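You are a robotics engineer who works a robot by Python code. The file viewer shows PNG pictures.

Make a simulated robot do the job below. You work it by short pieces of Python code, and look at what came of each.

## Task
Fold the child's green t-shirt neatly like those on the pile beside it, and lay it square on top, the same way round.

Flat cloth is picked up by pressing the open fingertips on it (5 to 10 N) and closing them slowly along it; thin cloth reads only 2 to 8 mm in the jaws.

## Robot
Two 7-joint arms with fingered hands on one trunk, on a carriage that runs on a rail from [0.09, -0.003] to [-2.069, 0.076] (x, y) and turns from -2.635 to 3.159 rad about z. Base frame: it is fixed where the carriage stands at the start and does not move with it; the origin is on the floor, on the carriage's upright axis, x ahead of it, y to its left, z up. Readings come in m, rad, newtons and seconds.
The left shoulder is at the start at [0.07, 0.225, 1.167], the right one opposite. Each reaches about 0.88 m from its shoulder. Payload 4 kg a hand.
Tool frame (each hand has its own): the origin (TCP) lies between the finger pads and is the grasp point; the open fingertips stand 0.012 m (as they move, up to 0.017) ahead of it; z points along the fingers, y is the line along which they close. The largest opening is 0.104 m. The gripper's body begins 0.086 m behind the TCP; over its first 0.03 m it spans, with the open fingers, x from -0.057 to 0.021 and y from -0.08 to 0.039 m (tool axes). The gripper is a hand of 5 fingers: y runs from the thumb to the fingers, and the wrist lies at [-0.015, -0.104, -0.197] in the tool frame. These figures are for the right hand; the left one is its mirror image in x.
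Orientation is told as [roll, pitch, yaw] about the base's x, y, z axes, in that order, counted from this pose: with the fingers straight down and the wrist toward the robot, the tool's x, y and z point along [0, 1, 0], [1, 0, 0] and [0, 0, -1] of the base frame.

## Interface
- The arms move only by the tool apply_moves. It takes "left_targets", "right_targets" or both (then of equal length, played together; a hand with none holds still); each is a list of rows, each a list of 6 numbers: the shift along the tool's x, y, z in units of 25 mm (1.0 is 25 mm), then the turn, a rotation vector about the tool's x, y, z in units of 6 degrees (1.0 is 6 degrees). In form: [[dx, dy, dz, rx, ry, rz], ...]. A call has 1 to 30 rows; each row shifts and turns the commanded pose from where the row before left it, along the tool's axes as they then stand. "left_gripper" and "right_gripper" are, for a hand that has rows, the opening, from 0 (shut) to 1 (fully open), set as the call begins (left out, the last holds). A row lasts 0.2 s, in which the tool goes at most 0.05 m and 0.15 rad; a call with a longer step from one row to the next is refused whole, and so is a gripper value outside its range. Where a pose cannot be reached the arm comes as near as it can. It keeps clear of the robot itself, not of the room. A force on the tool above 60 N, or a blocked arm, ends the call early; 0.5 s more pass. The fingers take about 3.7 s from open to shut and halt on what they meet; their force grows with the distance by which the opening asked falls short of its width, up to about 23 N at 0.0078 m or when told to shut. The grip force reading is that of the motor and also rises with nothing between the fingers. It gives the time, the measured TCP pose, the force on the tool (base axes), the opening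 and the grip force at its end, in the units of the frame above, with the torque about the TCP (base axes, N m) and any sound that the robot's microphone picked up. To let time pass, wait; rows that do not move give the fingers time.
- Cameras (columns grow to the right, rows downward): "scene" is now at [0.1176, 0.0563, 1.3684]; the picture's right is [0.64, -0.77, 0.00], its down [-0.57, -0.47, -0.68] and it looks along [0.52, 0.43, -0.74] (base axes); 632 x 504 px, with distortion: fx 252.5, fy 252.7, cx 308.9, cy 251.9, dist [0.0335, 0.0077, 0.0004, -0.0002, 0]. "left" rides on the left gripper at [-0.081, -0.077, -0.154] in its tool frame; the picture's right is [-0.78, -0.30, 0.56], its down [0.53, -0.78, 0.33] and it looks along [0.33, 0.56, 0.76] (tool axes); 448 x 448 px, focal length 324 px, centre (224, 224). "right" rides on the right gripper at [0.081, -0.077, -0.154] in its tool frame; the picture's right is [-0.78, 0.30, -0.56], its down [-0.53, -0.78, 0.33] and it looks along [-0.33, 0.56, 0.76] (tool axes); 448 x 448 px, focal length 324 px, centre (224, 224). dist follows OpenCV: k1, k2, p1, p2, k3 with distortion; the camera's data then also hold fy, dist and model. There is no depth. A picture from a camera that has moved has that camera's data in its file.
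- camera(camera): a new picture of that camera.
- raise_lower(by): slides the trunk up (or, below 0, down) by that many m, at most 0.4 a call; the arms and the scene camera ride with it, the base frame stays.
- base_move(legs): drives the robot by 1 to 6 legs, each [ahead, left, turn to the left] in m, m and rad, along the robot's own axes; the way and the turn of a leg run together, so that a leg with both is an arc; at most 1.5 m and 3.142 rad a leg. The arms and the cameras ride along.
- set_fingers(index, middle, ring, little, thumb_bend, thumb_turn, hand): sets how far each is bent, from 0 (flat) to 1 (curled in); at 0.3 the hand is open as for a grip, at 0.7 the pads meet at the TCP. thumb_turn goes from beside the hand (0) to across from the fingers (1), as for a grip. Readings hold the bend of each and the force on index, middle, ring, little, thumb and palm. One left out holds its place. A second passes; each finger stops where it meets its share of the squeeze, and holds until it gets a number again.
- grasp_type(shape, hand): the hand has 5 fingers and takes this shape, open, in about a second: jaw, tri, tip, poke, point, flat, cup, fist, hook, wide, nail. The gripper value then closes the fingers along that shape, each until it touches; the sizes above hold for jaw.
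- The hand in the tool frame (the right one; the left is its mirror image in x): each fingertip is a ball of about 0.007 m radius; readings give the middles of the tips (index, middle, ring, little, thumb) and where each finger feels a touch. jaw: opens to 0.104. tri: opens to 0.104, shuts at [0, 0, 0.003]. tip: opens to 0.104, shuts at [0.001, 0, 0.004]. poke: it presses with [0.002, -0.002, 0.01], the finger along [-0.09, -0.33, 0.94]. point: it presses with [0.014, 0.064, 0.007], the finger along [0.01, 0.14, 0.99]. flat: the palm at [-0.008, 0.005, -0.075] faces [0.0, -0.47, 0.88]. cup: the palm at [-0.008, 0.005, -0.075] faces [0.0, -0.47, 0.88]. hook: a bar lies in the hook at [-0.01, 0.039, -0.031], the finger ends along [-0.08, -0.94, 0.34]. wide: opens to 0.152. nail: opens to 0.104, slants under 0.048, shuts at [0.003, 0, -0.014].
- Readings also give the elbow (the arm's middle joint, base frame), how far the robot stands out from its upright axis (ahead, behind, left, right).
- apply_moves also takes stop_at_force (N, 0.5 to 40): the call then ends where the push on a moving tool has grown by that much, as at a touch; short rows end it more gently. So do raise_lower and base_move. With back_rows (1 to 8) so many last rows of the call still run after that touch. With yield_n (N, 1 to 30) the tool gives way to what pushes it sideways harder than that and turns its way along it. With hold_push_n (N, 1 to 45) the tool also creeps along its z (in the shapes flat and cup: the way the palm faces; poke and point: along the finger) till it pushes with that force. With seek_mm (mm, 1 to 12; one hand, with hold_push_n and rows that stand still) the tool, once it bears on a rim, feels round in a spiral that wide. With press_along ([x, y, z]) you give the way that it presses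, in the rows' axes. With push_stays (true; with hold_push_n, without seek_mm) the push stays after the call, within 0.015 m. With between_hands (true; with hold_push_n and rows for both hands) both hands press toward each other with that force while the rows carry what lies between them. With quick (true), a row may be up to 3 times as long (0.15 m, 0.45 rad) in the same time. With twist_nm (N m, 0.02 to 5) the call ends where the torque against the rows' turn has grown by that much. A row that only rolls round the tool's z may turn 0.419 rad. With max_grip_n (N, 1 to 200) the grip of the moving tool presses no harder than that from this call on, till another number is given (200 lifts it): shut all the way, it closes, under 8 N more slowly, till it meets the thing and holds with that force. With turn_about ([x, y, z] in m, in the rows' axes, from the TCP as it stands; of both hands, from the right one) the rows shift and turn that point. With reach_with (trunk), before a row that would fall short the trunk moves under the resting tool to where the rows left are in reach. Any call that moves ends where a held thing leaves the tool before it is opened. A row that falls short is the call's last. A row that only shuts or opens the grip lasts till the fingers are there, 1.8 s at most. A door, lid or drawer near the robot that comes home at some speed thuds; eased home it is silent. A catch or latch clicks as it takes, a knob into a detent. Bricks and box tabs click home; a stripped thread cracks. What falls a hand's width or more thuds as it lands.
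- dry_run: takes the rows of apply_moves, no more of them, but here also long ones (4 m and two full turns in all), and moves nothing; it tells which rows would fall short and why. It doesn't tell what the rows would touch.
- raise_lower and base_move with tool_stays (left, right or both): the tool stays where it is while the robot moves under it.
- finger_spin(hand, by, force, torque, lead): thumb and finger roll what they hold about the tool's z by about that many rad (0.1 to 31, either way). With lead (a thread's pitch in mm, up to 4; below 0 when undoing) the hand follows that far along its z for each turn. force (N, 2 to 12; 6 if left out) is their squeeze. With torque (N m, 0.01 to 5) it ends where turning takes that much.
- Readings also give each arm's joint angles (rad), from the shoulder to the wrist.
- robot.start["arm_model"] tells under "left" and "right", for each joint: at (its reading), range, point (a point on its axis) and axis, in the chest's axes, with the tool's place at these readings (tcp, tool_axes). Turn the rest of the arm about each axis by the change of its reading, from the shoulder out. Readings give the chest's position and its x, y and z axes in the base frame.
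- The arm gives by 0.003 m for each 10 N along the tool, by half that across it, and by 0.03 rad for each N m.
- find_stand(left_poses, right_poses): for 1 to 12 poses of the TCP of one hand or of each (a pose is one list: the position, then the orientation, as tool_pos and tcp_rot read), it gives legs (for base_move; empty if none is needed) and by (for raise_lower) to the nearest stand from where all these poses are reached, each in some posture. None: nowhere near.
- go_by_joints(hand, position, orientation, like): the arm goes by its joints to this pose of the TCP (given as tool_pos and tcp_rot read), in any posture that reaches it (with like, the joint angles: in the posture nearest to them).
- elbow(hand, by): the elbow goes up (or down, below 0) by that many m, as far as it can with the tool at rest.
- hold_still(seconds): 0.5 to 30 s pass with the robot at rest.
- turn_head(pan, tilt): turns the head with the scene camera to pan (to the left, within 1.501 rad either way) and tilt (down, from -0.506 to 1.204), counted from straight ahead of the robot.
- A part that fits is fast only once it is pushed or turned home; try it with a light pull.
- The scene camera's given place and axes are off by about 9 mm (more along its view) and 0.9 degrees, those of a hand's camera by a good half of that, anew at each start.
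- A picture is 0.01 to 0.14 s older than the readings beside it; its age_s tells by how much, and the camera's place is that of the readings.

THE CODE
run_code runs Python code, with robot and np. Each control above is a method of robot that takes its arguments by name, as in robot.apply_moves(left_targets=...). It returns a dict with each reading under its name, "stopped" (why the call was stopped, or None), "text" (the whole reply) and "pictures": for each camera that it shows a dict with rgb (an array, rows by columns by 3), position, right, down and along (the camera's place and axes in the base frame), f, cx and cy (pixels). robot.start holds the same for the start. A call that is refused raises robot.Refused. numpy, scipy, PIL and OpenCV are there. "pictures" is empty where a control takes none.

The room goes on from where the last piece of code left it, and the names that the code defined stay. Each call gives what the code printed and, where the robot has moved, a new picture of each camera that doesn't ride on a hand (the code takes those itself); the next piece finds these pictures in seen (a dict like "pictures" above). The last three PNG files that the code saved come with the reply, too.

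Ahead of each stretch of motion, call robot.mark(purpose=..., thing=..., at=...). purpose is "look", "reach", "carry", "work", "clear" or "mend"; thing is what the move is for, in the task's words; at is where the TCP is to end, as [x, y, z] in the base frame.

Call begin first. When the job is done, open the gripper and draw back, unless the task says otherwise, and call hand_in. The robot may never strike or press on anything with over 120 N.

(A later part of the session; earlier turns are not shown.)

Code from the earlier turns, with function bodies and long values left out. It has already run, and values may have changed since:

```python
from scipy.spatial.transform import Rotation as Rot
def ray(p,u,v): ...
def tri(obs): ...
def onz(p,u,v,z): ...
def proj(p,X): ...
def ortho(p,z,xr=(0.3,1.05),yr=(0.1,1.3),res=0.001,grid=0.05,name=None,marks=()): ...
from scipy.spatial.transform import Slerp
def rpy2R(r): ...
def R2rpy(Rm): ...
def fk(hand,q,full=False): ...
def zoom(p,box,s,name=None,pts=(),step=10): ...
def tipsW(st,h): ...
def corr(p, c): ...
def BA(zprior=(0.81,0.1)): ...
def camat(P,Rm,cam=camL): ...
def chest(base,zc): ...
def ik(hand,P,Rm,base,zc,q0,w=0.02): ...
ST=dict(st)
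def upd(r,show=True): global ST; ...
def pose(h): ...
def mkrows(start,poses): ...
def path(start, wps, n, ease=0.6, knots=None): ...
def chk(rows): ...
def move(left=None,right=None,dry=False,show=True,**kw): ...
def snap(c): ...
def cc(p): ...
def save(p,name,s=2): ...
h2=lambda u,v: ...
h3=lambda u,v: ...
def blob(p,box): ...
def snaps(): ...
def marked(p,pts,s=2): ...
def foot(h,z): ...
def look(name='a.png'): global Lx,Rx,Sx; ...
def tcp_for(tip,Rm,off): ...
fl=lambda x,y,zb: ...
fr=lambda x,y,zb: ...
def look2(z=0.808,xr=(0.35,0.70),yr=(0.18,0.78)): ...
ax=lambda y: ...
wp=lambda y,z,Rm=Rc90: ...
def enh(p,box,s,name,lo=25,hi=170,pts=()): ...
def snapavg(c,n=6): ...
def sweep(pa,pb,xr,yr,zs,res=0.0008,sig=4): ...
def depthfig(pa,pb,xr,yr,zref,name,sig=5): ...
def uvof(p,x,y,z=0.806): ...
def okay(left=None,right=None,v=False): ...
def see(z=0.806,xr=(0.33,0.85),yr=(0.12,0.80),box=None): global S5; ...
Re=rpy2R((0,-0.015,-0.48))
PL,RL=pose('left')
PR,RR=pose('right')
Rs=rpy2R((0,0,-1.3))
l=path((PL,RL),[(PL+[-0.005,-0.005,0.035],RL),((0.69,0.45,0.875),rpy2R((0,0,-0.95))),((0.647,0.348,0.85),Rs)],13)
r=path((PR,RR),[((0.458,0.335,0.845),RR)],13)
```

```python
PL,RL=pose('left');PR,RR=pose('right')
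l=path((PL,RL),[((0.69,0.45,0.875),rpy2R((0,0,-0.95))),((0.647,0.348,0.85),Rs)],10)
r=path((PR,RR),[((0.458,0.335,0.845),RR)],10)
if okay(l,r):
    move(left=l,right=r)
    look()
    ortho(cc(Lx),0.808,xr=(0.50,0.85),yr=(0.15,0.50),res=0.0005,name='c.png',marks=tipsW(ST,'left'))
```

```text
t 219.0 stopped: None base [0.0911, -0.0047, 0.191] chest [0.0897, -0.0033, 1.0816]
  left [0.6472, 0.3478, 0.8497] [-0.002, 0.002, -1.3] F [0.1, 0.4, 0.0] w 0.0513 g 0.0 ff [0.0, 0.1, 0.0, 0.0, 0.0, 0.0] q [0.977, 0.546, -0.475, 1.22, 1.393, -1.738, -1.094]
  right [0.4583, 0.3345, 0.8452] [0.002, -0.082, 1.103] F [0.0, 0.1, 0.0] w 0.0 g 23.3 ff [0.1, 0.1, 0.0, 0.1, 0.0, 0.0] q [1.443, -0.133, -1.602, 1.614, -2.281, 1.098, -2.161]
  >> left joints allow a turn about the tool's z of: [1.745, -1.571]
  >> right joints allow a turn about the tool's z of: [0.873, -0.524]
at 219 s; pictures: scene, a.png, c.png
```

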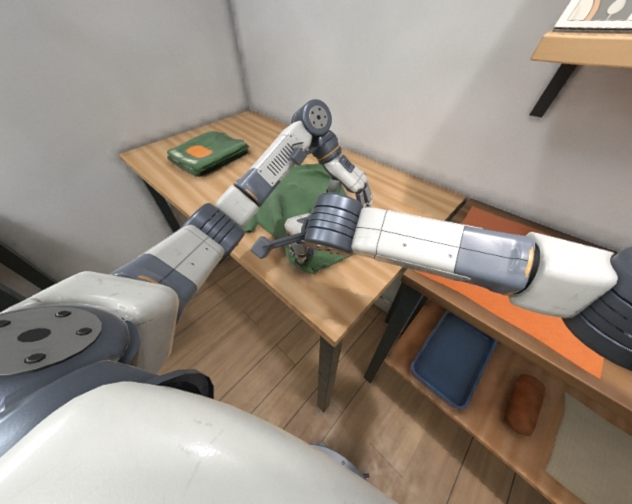

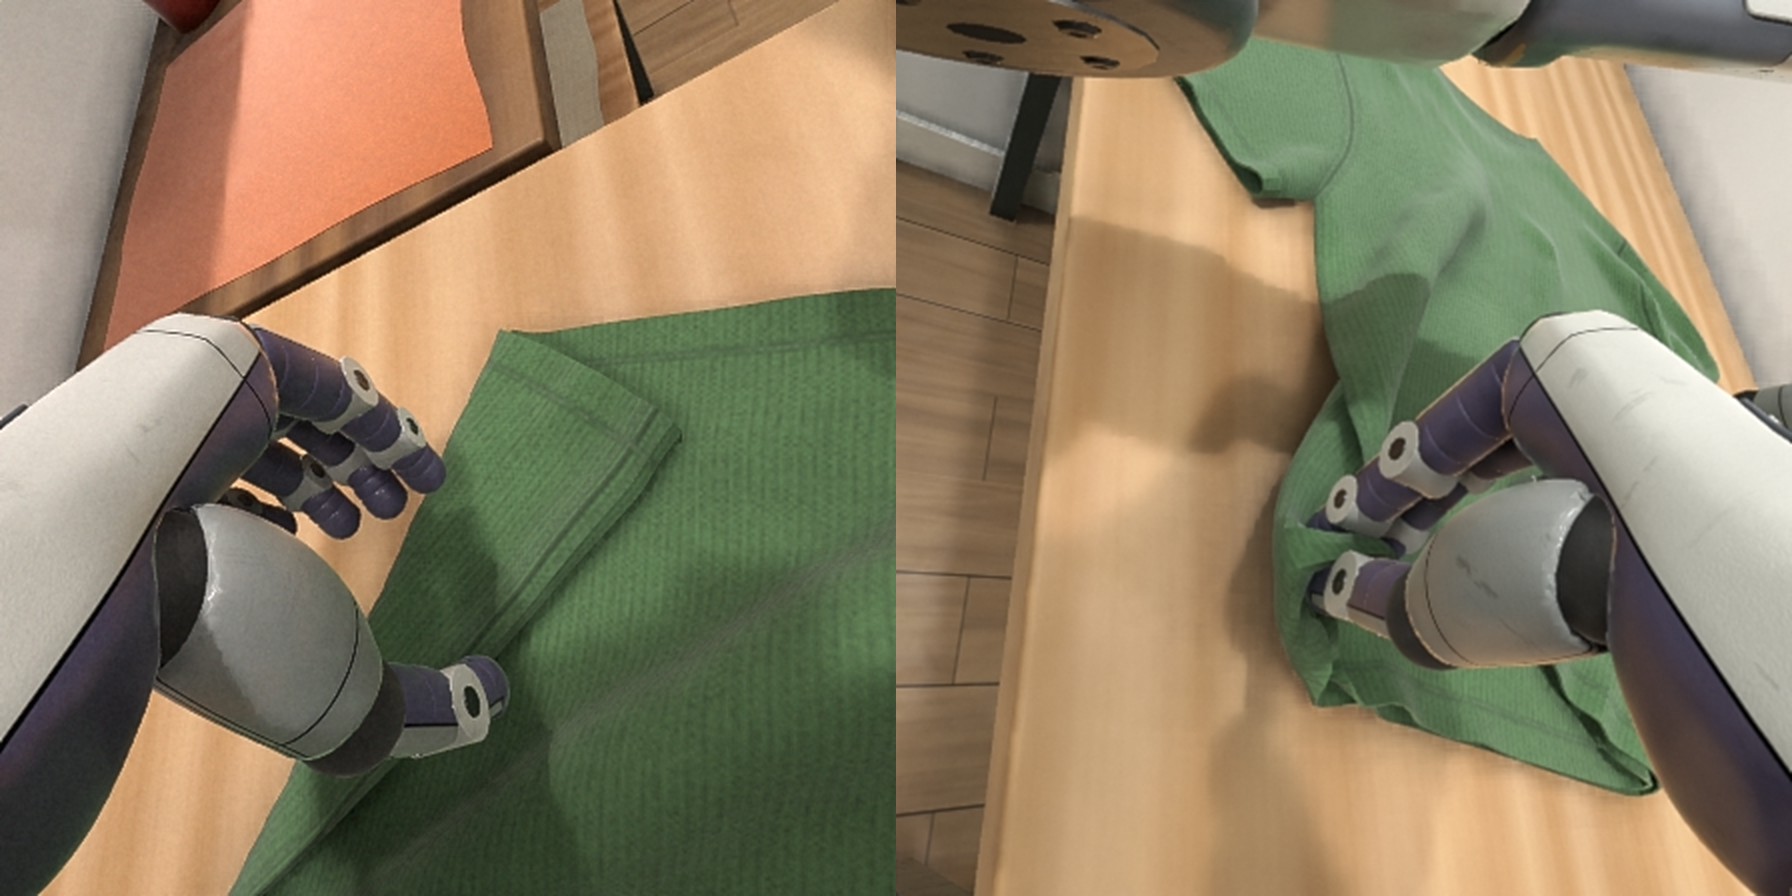

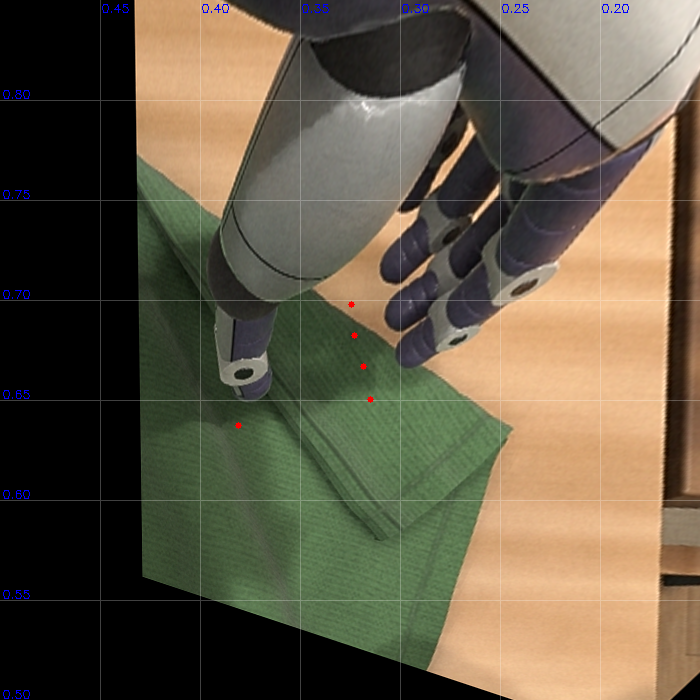

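```python
PL,RL=pose('left');PR,RR=pose('right')
robot.mark(purpose='mend',thing='green t-shirt',at=[0.68,0.29,0.814])
Rs=rpy2R((0,-0.02,-1.3));Re=rpy2R((0,-0.02,-1.15))
w=path((PL,RL),[((0.640,0.333,0.820),Rs)],4)
l=w+path(w[-1],[((0.675,0.29,0.812),Re)],9);r=[(PR,RR)]*4+path((PR,RR),[((0.455,0.305,0.832),rpy2R((0,-0.05,1.2)))],9)
if okay(l,r):
    move(left=w,show=False)
    move(left=[pose('left')]*4,hold_push_n=5,show=False)
    PL,RL=pose('left');PR,RR=pose('right')
    l=path((PL,RL),[((0.675,0.29,PL[2]),Re)],9);r=path((PR,RR),[((0.455,0.305,0.832),rpy2R((0,-0.05,1.2)))],9)
    move(left=l,right=r)
    look2(0.806,(0.35,0.85),(0.15,0.75))
```

```text
t 224.1 stopped: None base [0.0911, -0.0047, 0.191] chest [0.0893, -0.0032, 1.0816]
  left [0.674, 0.2905, 0.8136] [-0.002, -0.019, -1.152] F [-1.4, 1.2, 2.6] w 0.0526 g 0.1 ff [0.0, 0.0, 0.0, 0.0, 0.0, 0.0] q [0.909, 0.454, -0.499, 1.257, 1.283, -1.569, -0.93]
  right [0.4552, 0.3057, 0.8319] [0.002, -0.051, 1.201] F [1.0, 0.1, -0.2] w 0.0 g 23.0 ff [0.0, 0.0, 0.0, 0.0, 0.0, 0.0] q [1.44, -0.049, -1.625, 1.689, -2.225, 1.045, -2.258]
  >> left joints allow a turn about the tool's z of: [1.222, -0.873]
  >> right joints allow a turn about the tool's z of: [1.047, -0.349]
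at 225 s; pictures: scene, a.png, c.png
```

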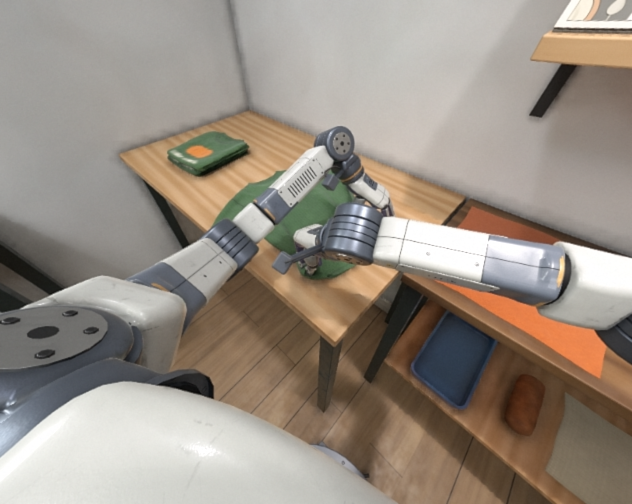

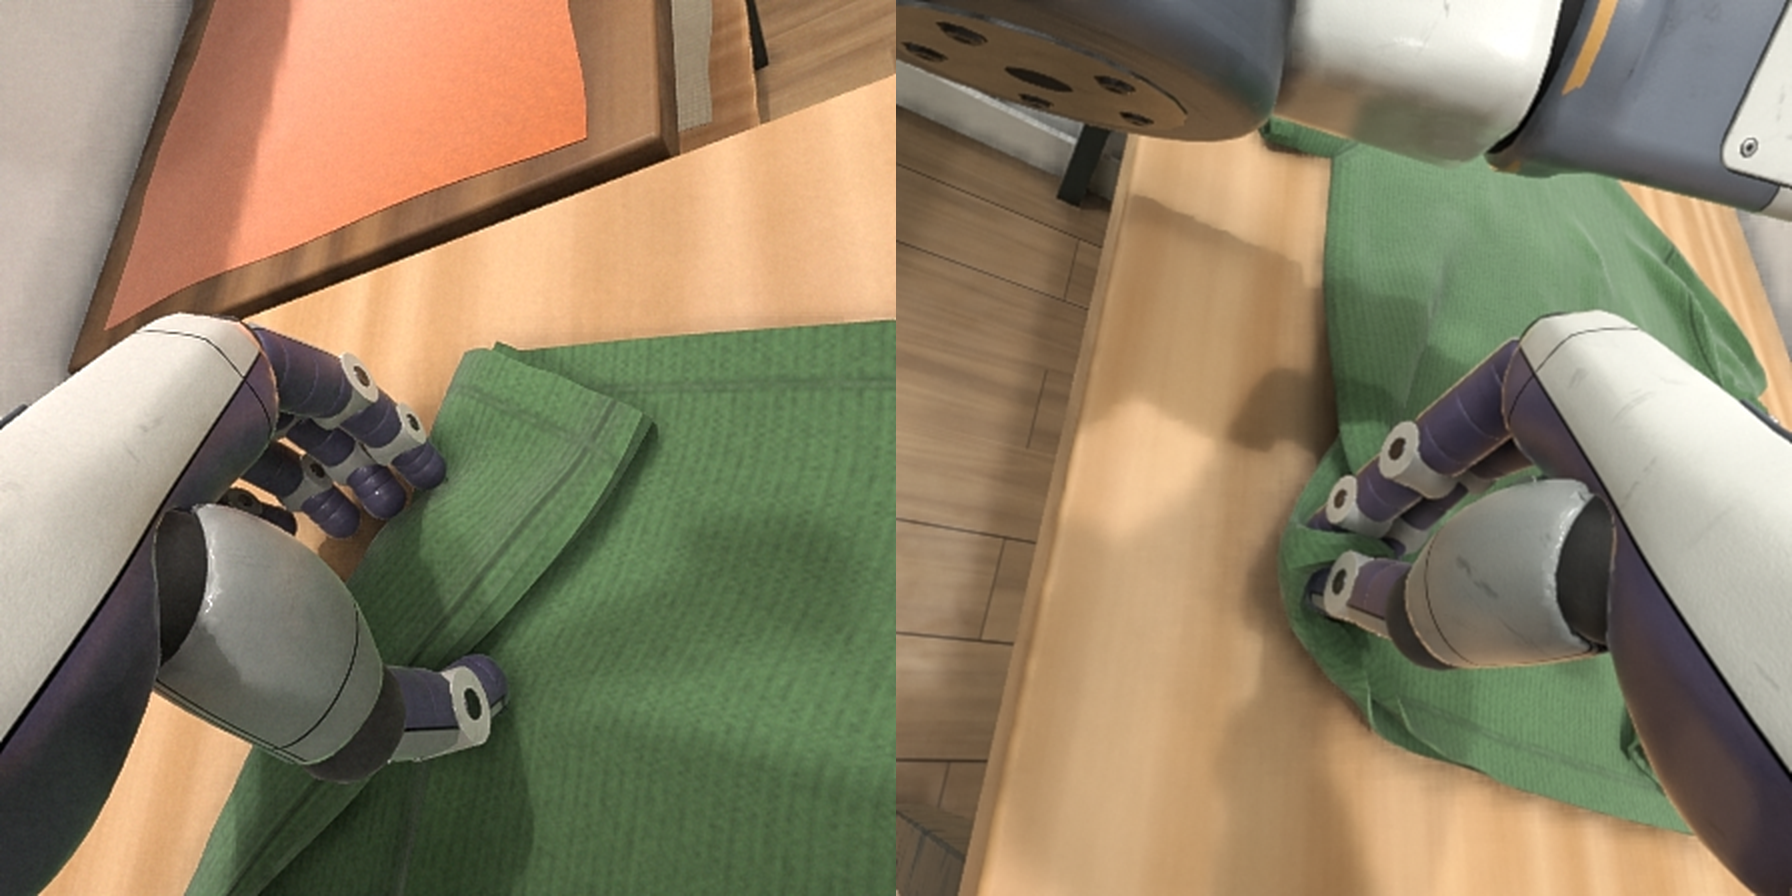

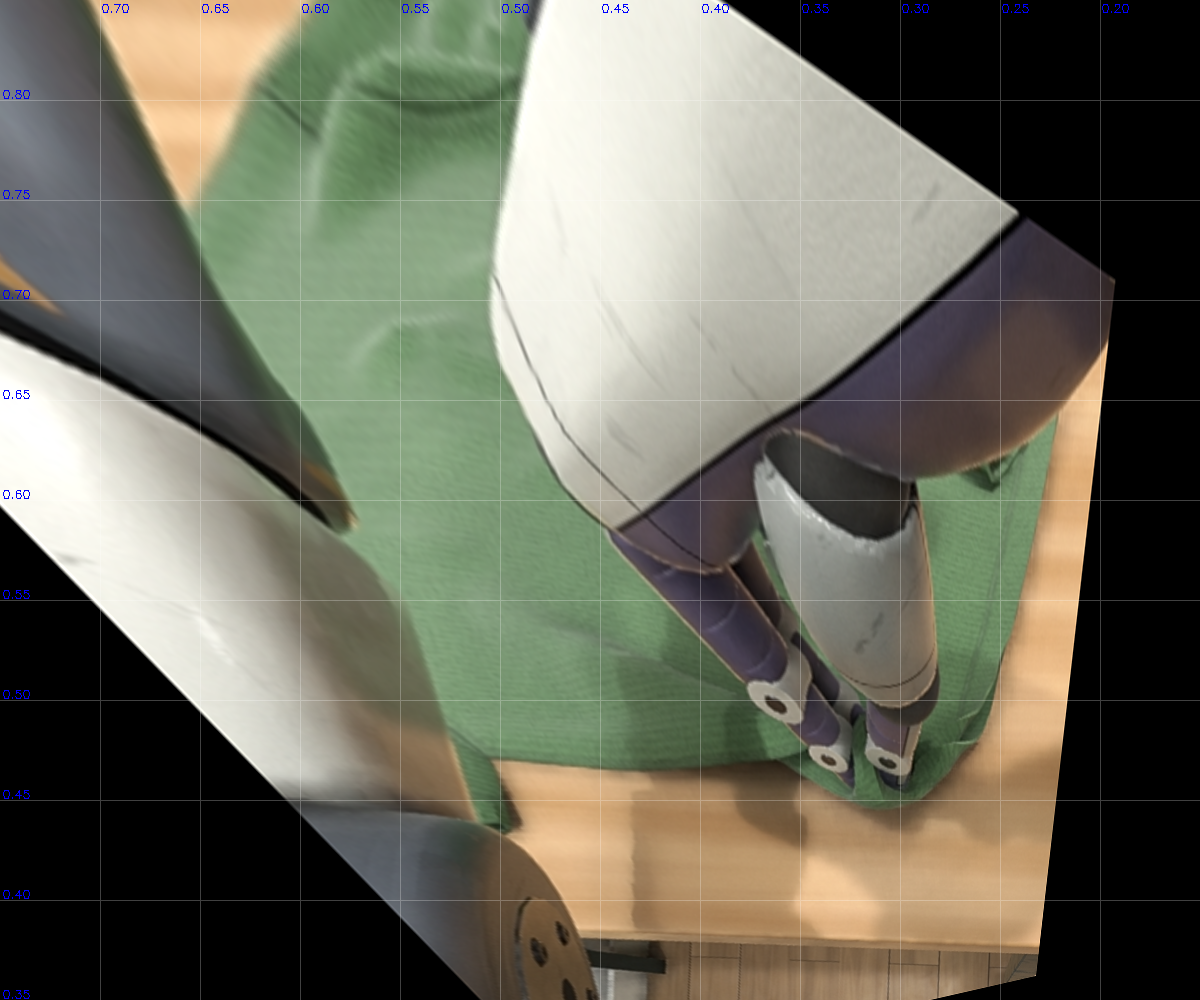

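```python
PL,RL=pose('left');PR,RR=pose('right')
robot.mark(purpose='reach',thing='green t-shirt, near sleeve',at=[0.43,0.585,0.89])
Rs=rpy2R((0,0,-0.1))
l=path((PL,RL),[(PL+[-0.002,0.002,0.04],RL),((0.62,0.43,0.90),rpy2R((0,0,-0.9))),((0.50,0.56,0.91),rpy2R((0,0,-0.4))),((0.43,0.585,0.89),Rs)],16)
if okay(l):
    move(left=l)
    see(xr=(0.33,1.0))
    ortho(cc(Rx),0.806,xr=(0.35,0.95),yr=(0.15,0.75),res=0.0006,name='c.png')
```

```text
t 228.3 stopped: None base [0.0911, -0.0047, 0.191] chest [0.0894, -0.0032, 1.0816]
  left [0.4298, 0.5839, 0.8893] [0.0, -0.009, -0.1] F [0.1, 0.3, 0.1] w 0.0511 g 0.1 ff [0.0, 0.0, 0.1, 0.0, 0.0, 0.1] q [-0.044, 1.019, 0.599, 1.838, 1.297, -1.55, -0.295]
  right [0.4554, 0.3057, 0.832] [0.003, -0.051, 1.201] F [-0.2, 0.1, 0.0] w 0.0 g 23.1 ff [0.0, 0.0, 0.0, 0.1, 0.0, 0.1] q [1.44, -0.049, -1.625, 1.689, -2.224, 1.044, -2.258]
  >> left joints allow a turn about the tool's z of: [1.571, -1.745]
at 228 s; pictures: scene, a.png, b.png, c.png
```

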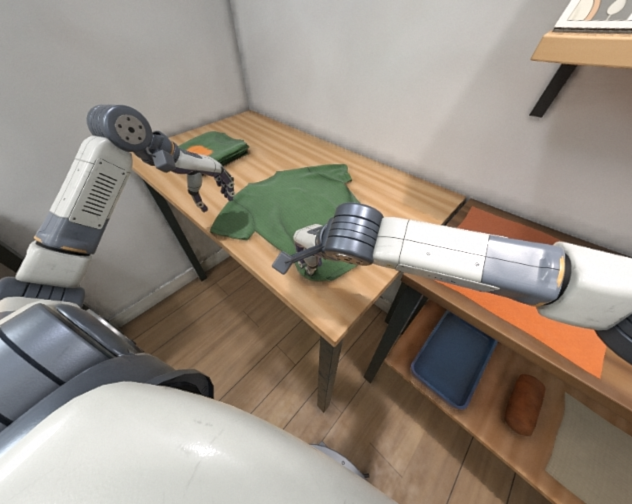

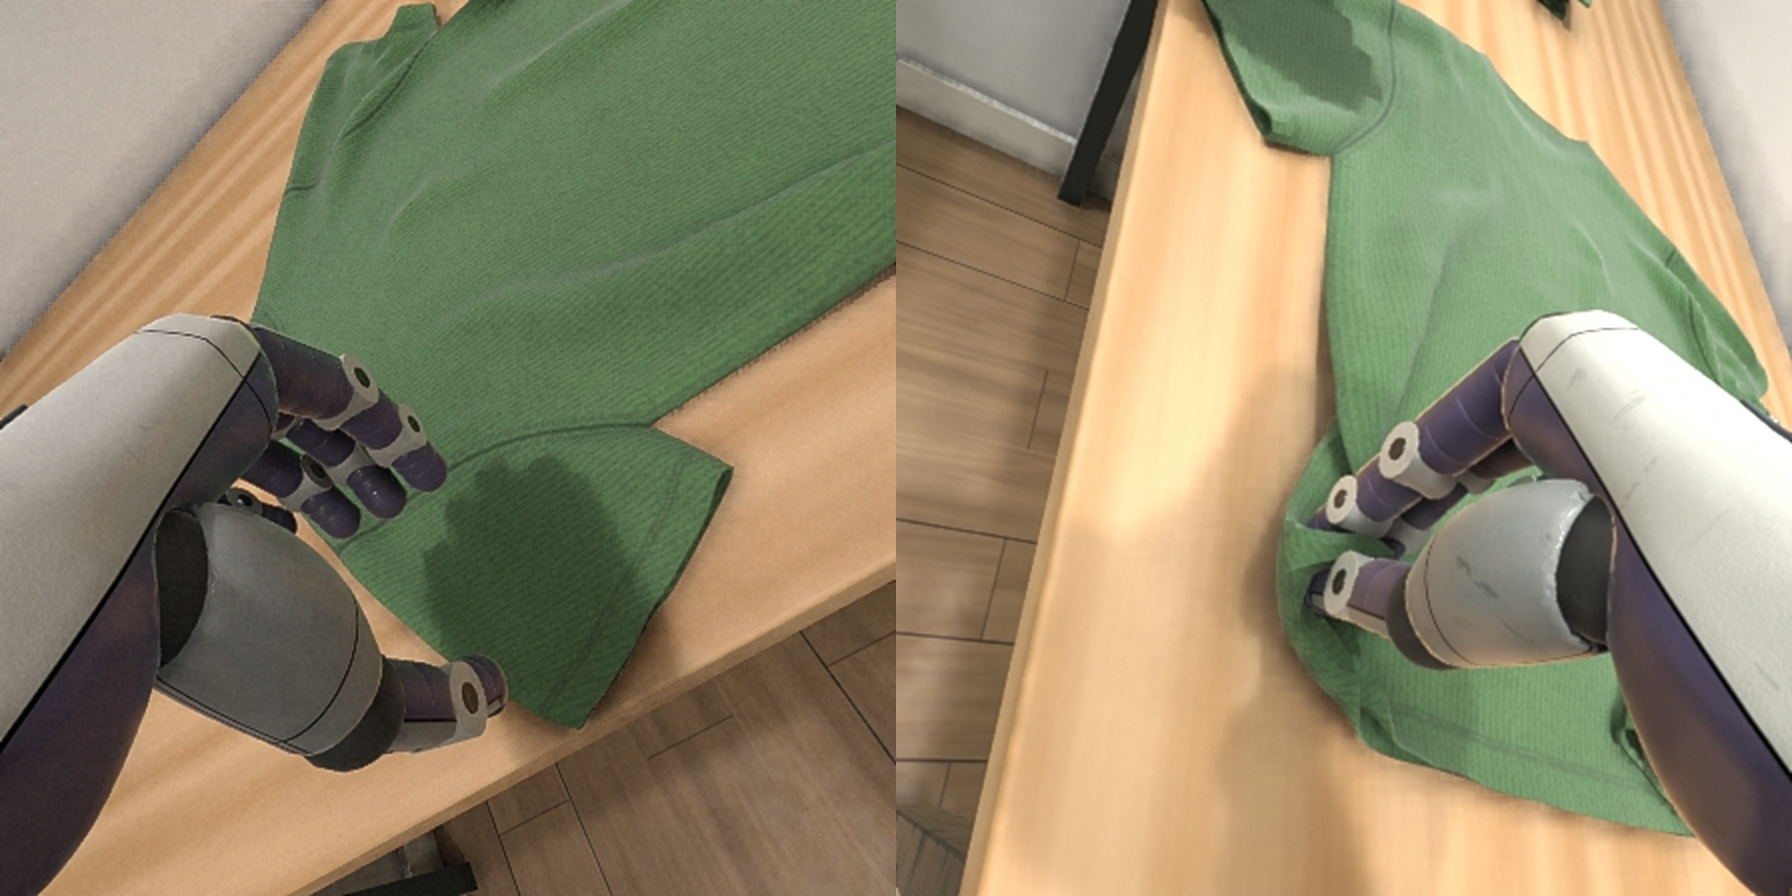

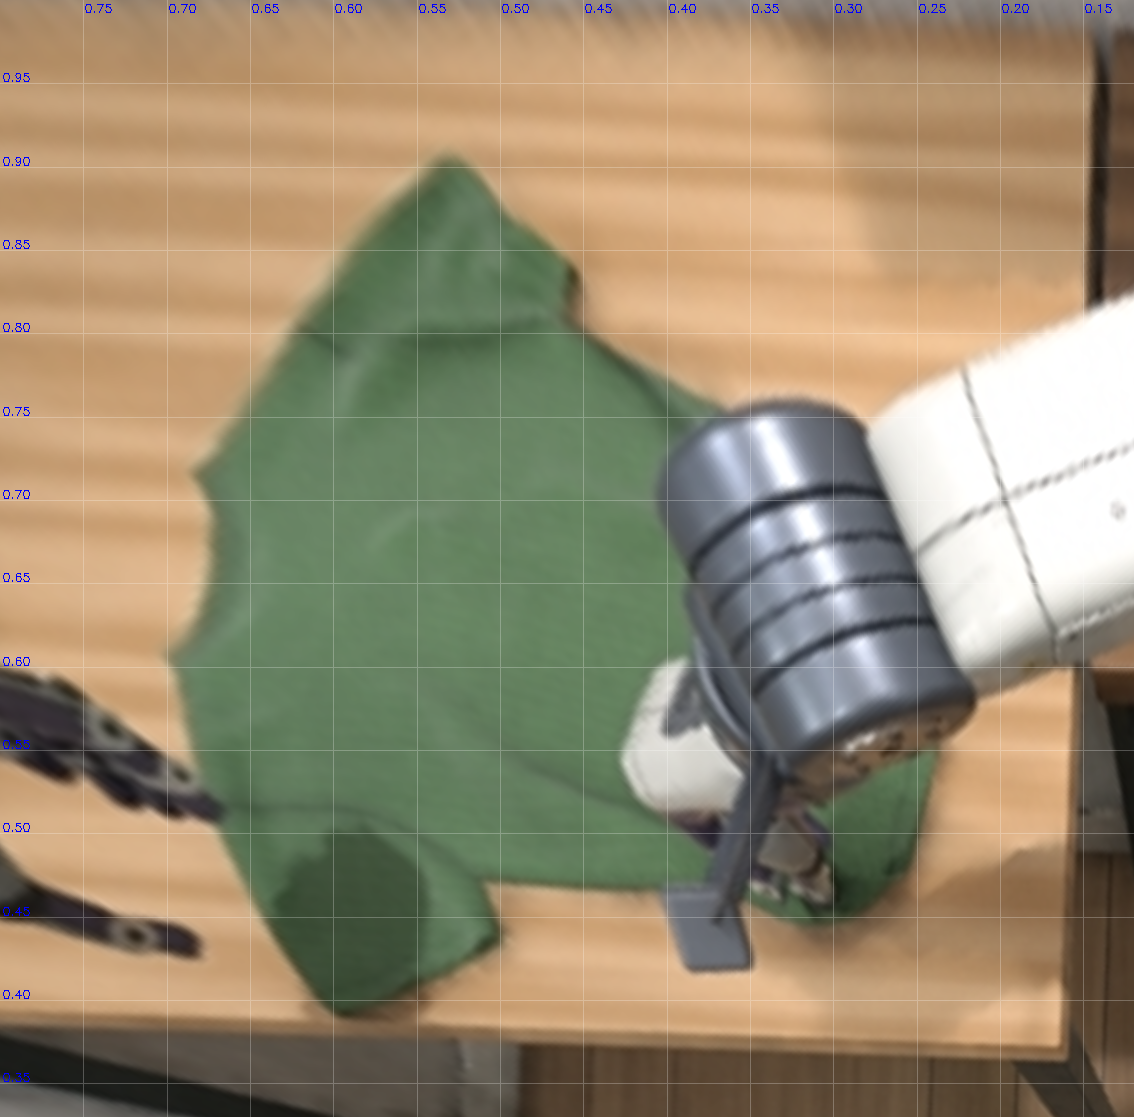

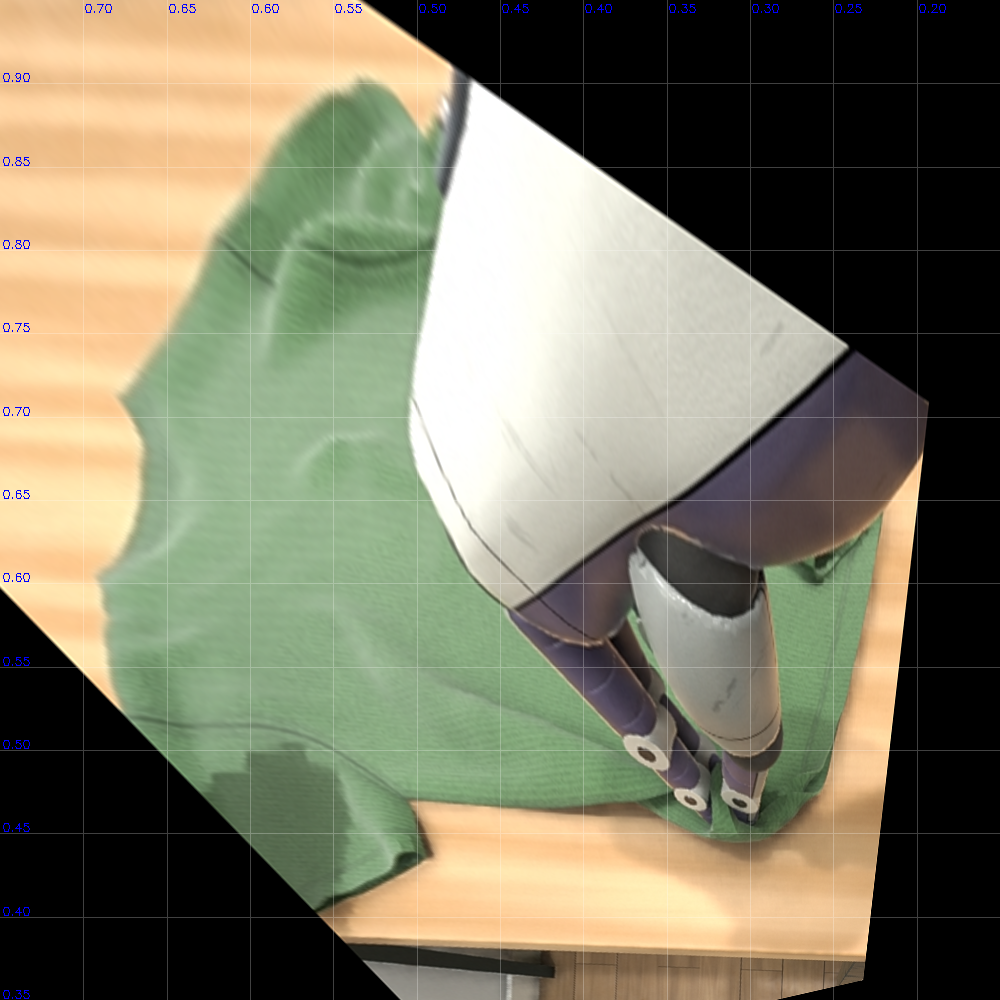

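```python
ortho(cc(Lx),0.806,xr=(0.35,0.95),yr=(0.35,0.75),res=0.0005,name='a.png',marks=tipsW(ST,'left'))
```

```text
at 228 s; pictures: a.png
```

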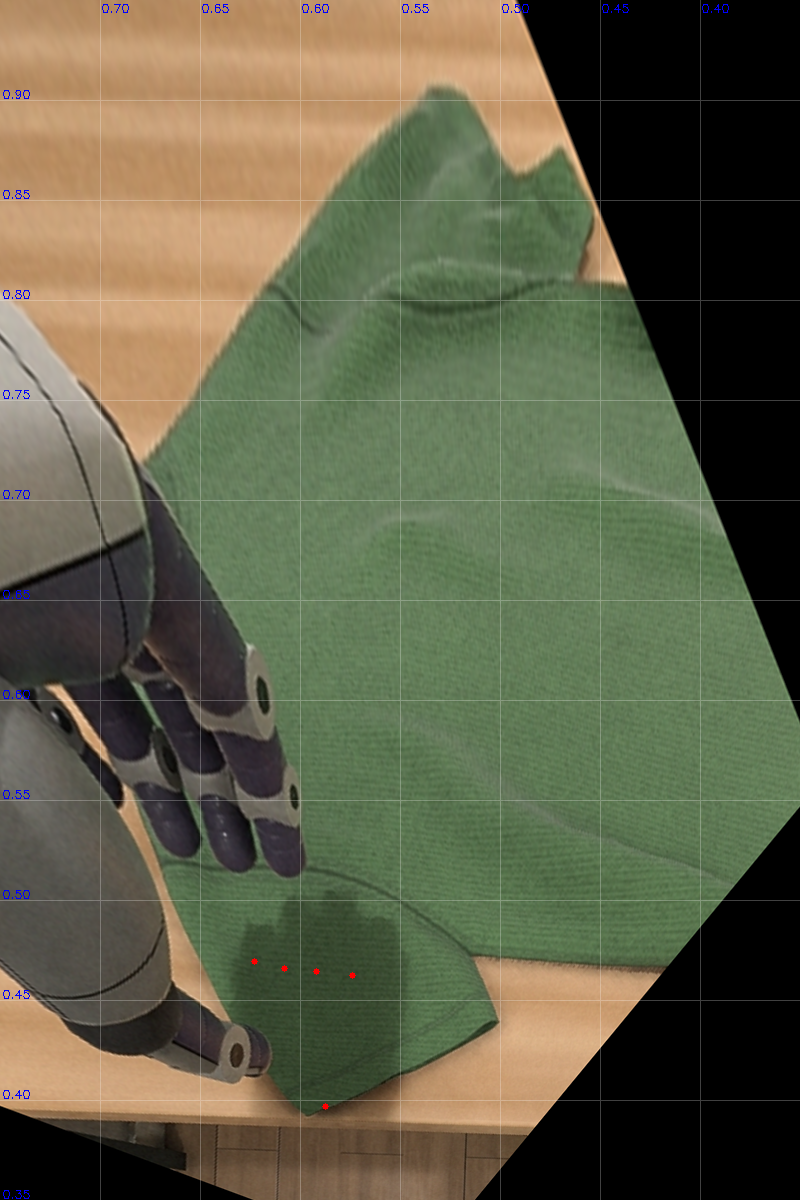

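```python
PL,RL=pose('left')
robot.mark(purpose='reach',thing='green t-shirt, near sleeve',at=[0.431,0.586,0.8135])
Rs=rpy2R((0,-0.015,-0.13))
move(left=path((PL,RL),[((0.431,0.586,0.819),Rs)],6),left_gripper=0.38,show=False)
move(left=[pose('left')]*3,hold_push_n=7,show=False)
PL,RL=pose('left')
e=PL+[0.012,-0.0015,0]
move(left=path((PL,RL),[(e,RL)],7,ease=0)+[(e,RL)]*2,left_gripper=0.0,hold_push_n=7)
look()
```

```text
t 233.2 stopped: None base [0.0911, -0.0047, 0.191] chest [0.089, -0.0041, 1.0816]
  left [0.4423, 0.5842, 0.8141] [0.009, -0.01, -0.126] F [-1.6, 0.5, 6.3] w 0.0 g 22.8 ff [0.1, 0.0, 0.1, 0.1, 0.0, 0.1] q [-0.08, 0.916, 0.51, 1.78, 1.211, -1.417, -0.414]
  right [0.455, 0.3051, 0.8324] [0.002, -0.052, 1.201] F [-0.2, -0.1, 0.1] w 0.0 g 23.3 ff [0.1, 0.0, 0.0, 0.0, 0.0, 0.0] q [1.44, -0.049, -1.625, 1.689, -2.224, 1.045, -2.258]
  >> left joints allow a turn about the tool's z of: [2.793, -1.571]
at 233 s; pictures: scene, a.png
```

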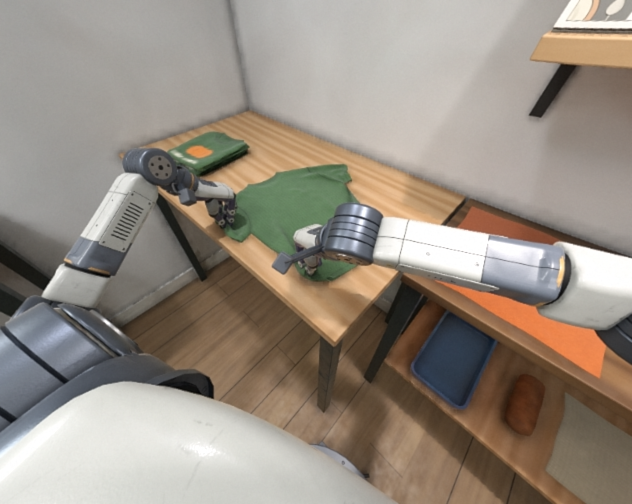

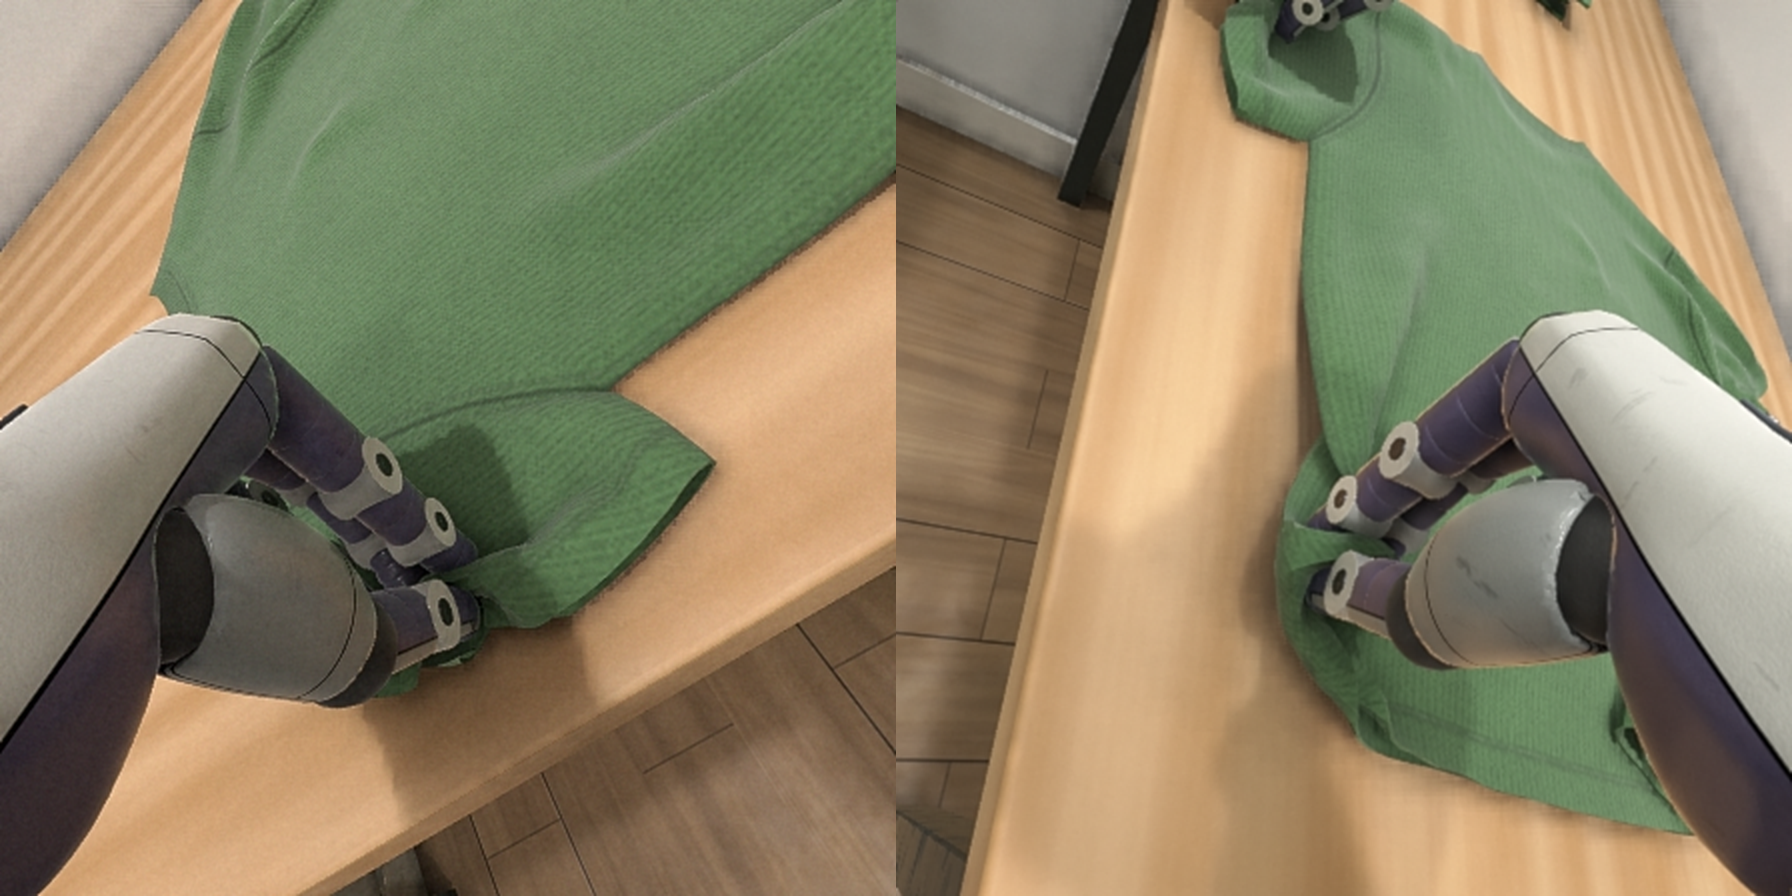

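```python
PL,RL=pose('left');PR,RR=pose('right')
robot.mark(purpose='work',thing='green t-shirt, near side fold',at=[0.62,0.562,0.85])
def arc(P0,P1,h,R0,R1,n,f0=0,f1=1,ease=0.5):
    P0=np.array(P0,float);P1=np.array(P1,float);sl=Slerp([0,1],Rot.from_matrix([R0,R1]));o=[]
    for i in range(1,n+1):
        t=i/n;t=(1-ease)*t+ease*(0.5-0.5*np.cos(np.pi*t));t=f0+(f1-f0)*t
        s=0.75*(0.5-0.5*np.cos(np.pi*t))+0.25*t
        o.append((P0+(P1-P0)*s+[0,0,h*np.sin(np.pi*t)],sl(t).as_matrix()))
    return o
LA=(PL,(0.633,0.560,0.835),0.066,RL,rpy2R((0,0.4,-0.2)));RA=(PR,(0.533,0.29,0.836),0.022,RR,rpy2R((0,-0.05,1.25)))
l=arc(*LA,13,0,0.85);r=arc(*RA,13,0,0.85)
print([round(np.linalg.norm(a[0]-b[0]),3) for a,b in zip(l,r)])
if okay(l,r):
    move(left=l,right=r)
    see(xr=(0.33,1.0))
    ortho(cc(Rx),0.808,xr=(0.35,0.95),yr=(0.15,0.75),res=0.0006,name='c.png')
```

```text
[np.float64(0.28), np.float64(0.279), np.float64(0.278), np.float64(0.278), np.float64(0.278), np.float64(0.279), np.float64(0.28), np.float64(0.281), np.float64(0.282), np.float64(0.284), np.float64(0.285), np.float64(0.286), np.float64(0.286)]
t 236.4 stopped: None base [0.0911, -0.0047, 0.191] chest [0.0896, -0.0032, 1.0816]
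  left [0.6183, 0.5622, 0.8596] [0.0, 0.335, -0.19] F [0.0, 0.1, 0.2] w 0.0 g 23.2 ff [0.1, 0.0, 0.1, 0.0, 0.0, 0.1] q [1.047, 0.75, -0.44, 1.068, 0.953, -1.681, -0.405]
  right [0.5275, 0.2915, 0.8453] [0.002, -0.049, 1.237] F [-0.4, 0.0, 0.1] w 0.0 g 23.1 ff [0.0, 0.0, 0.1, 0.0, 0.0, 0.0] q [1.471, 0.035, -1.592, 1.564, -2.044, 0.942, -2.534]
  >> left joints allow a turn about the tool's z of: [0.698, -1.571]
  >> right joints allow a turn about the tool's z of: [1.396, -0.175]
at 237 s; pictures: scene, a.png, b.png, c.png
```

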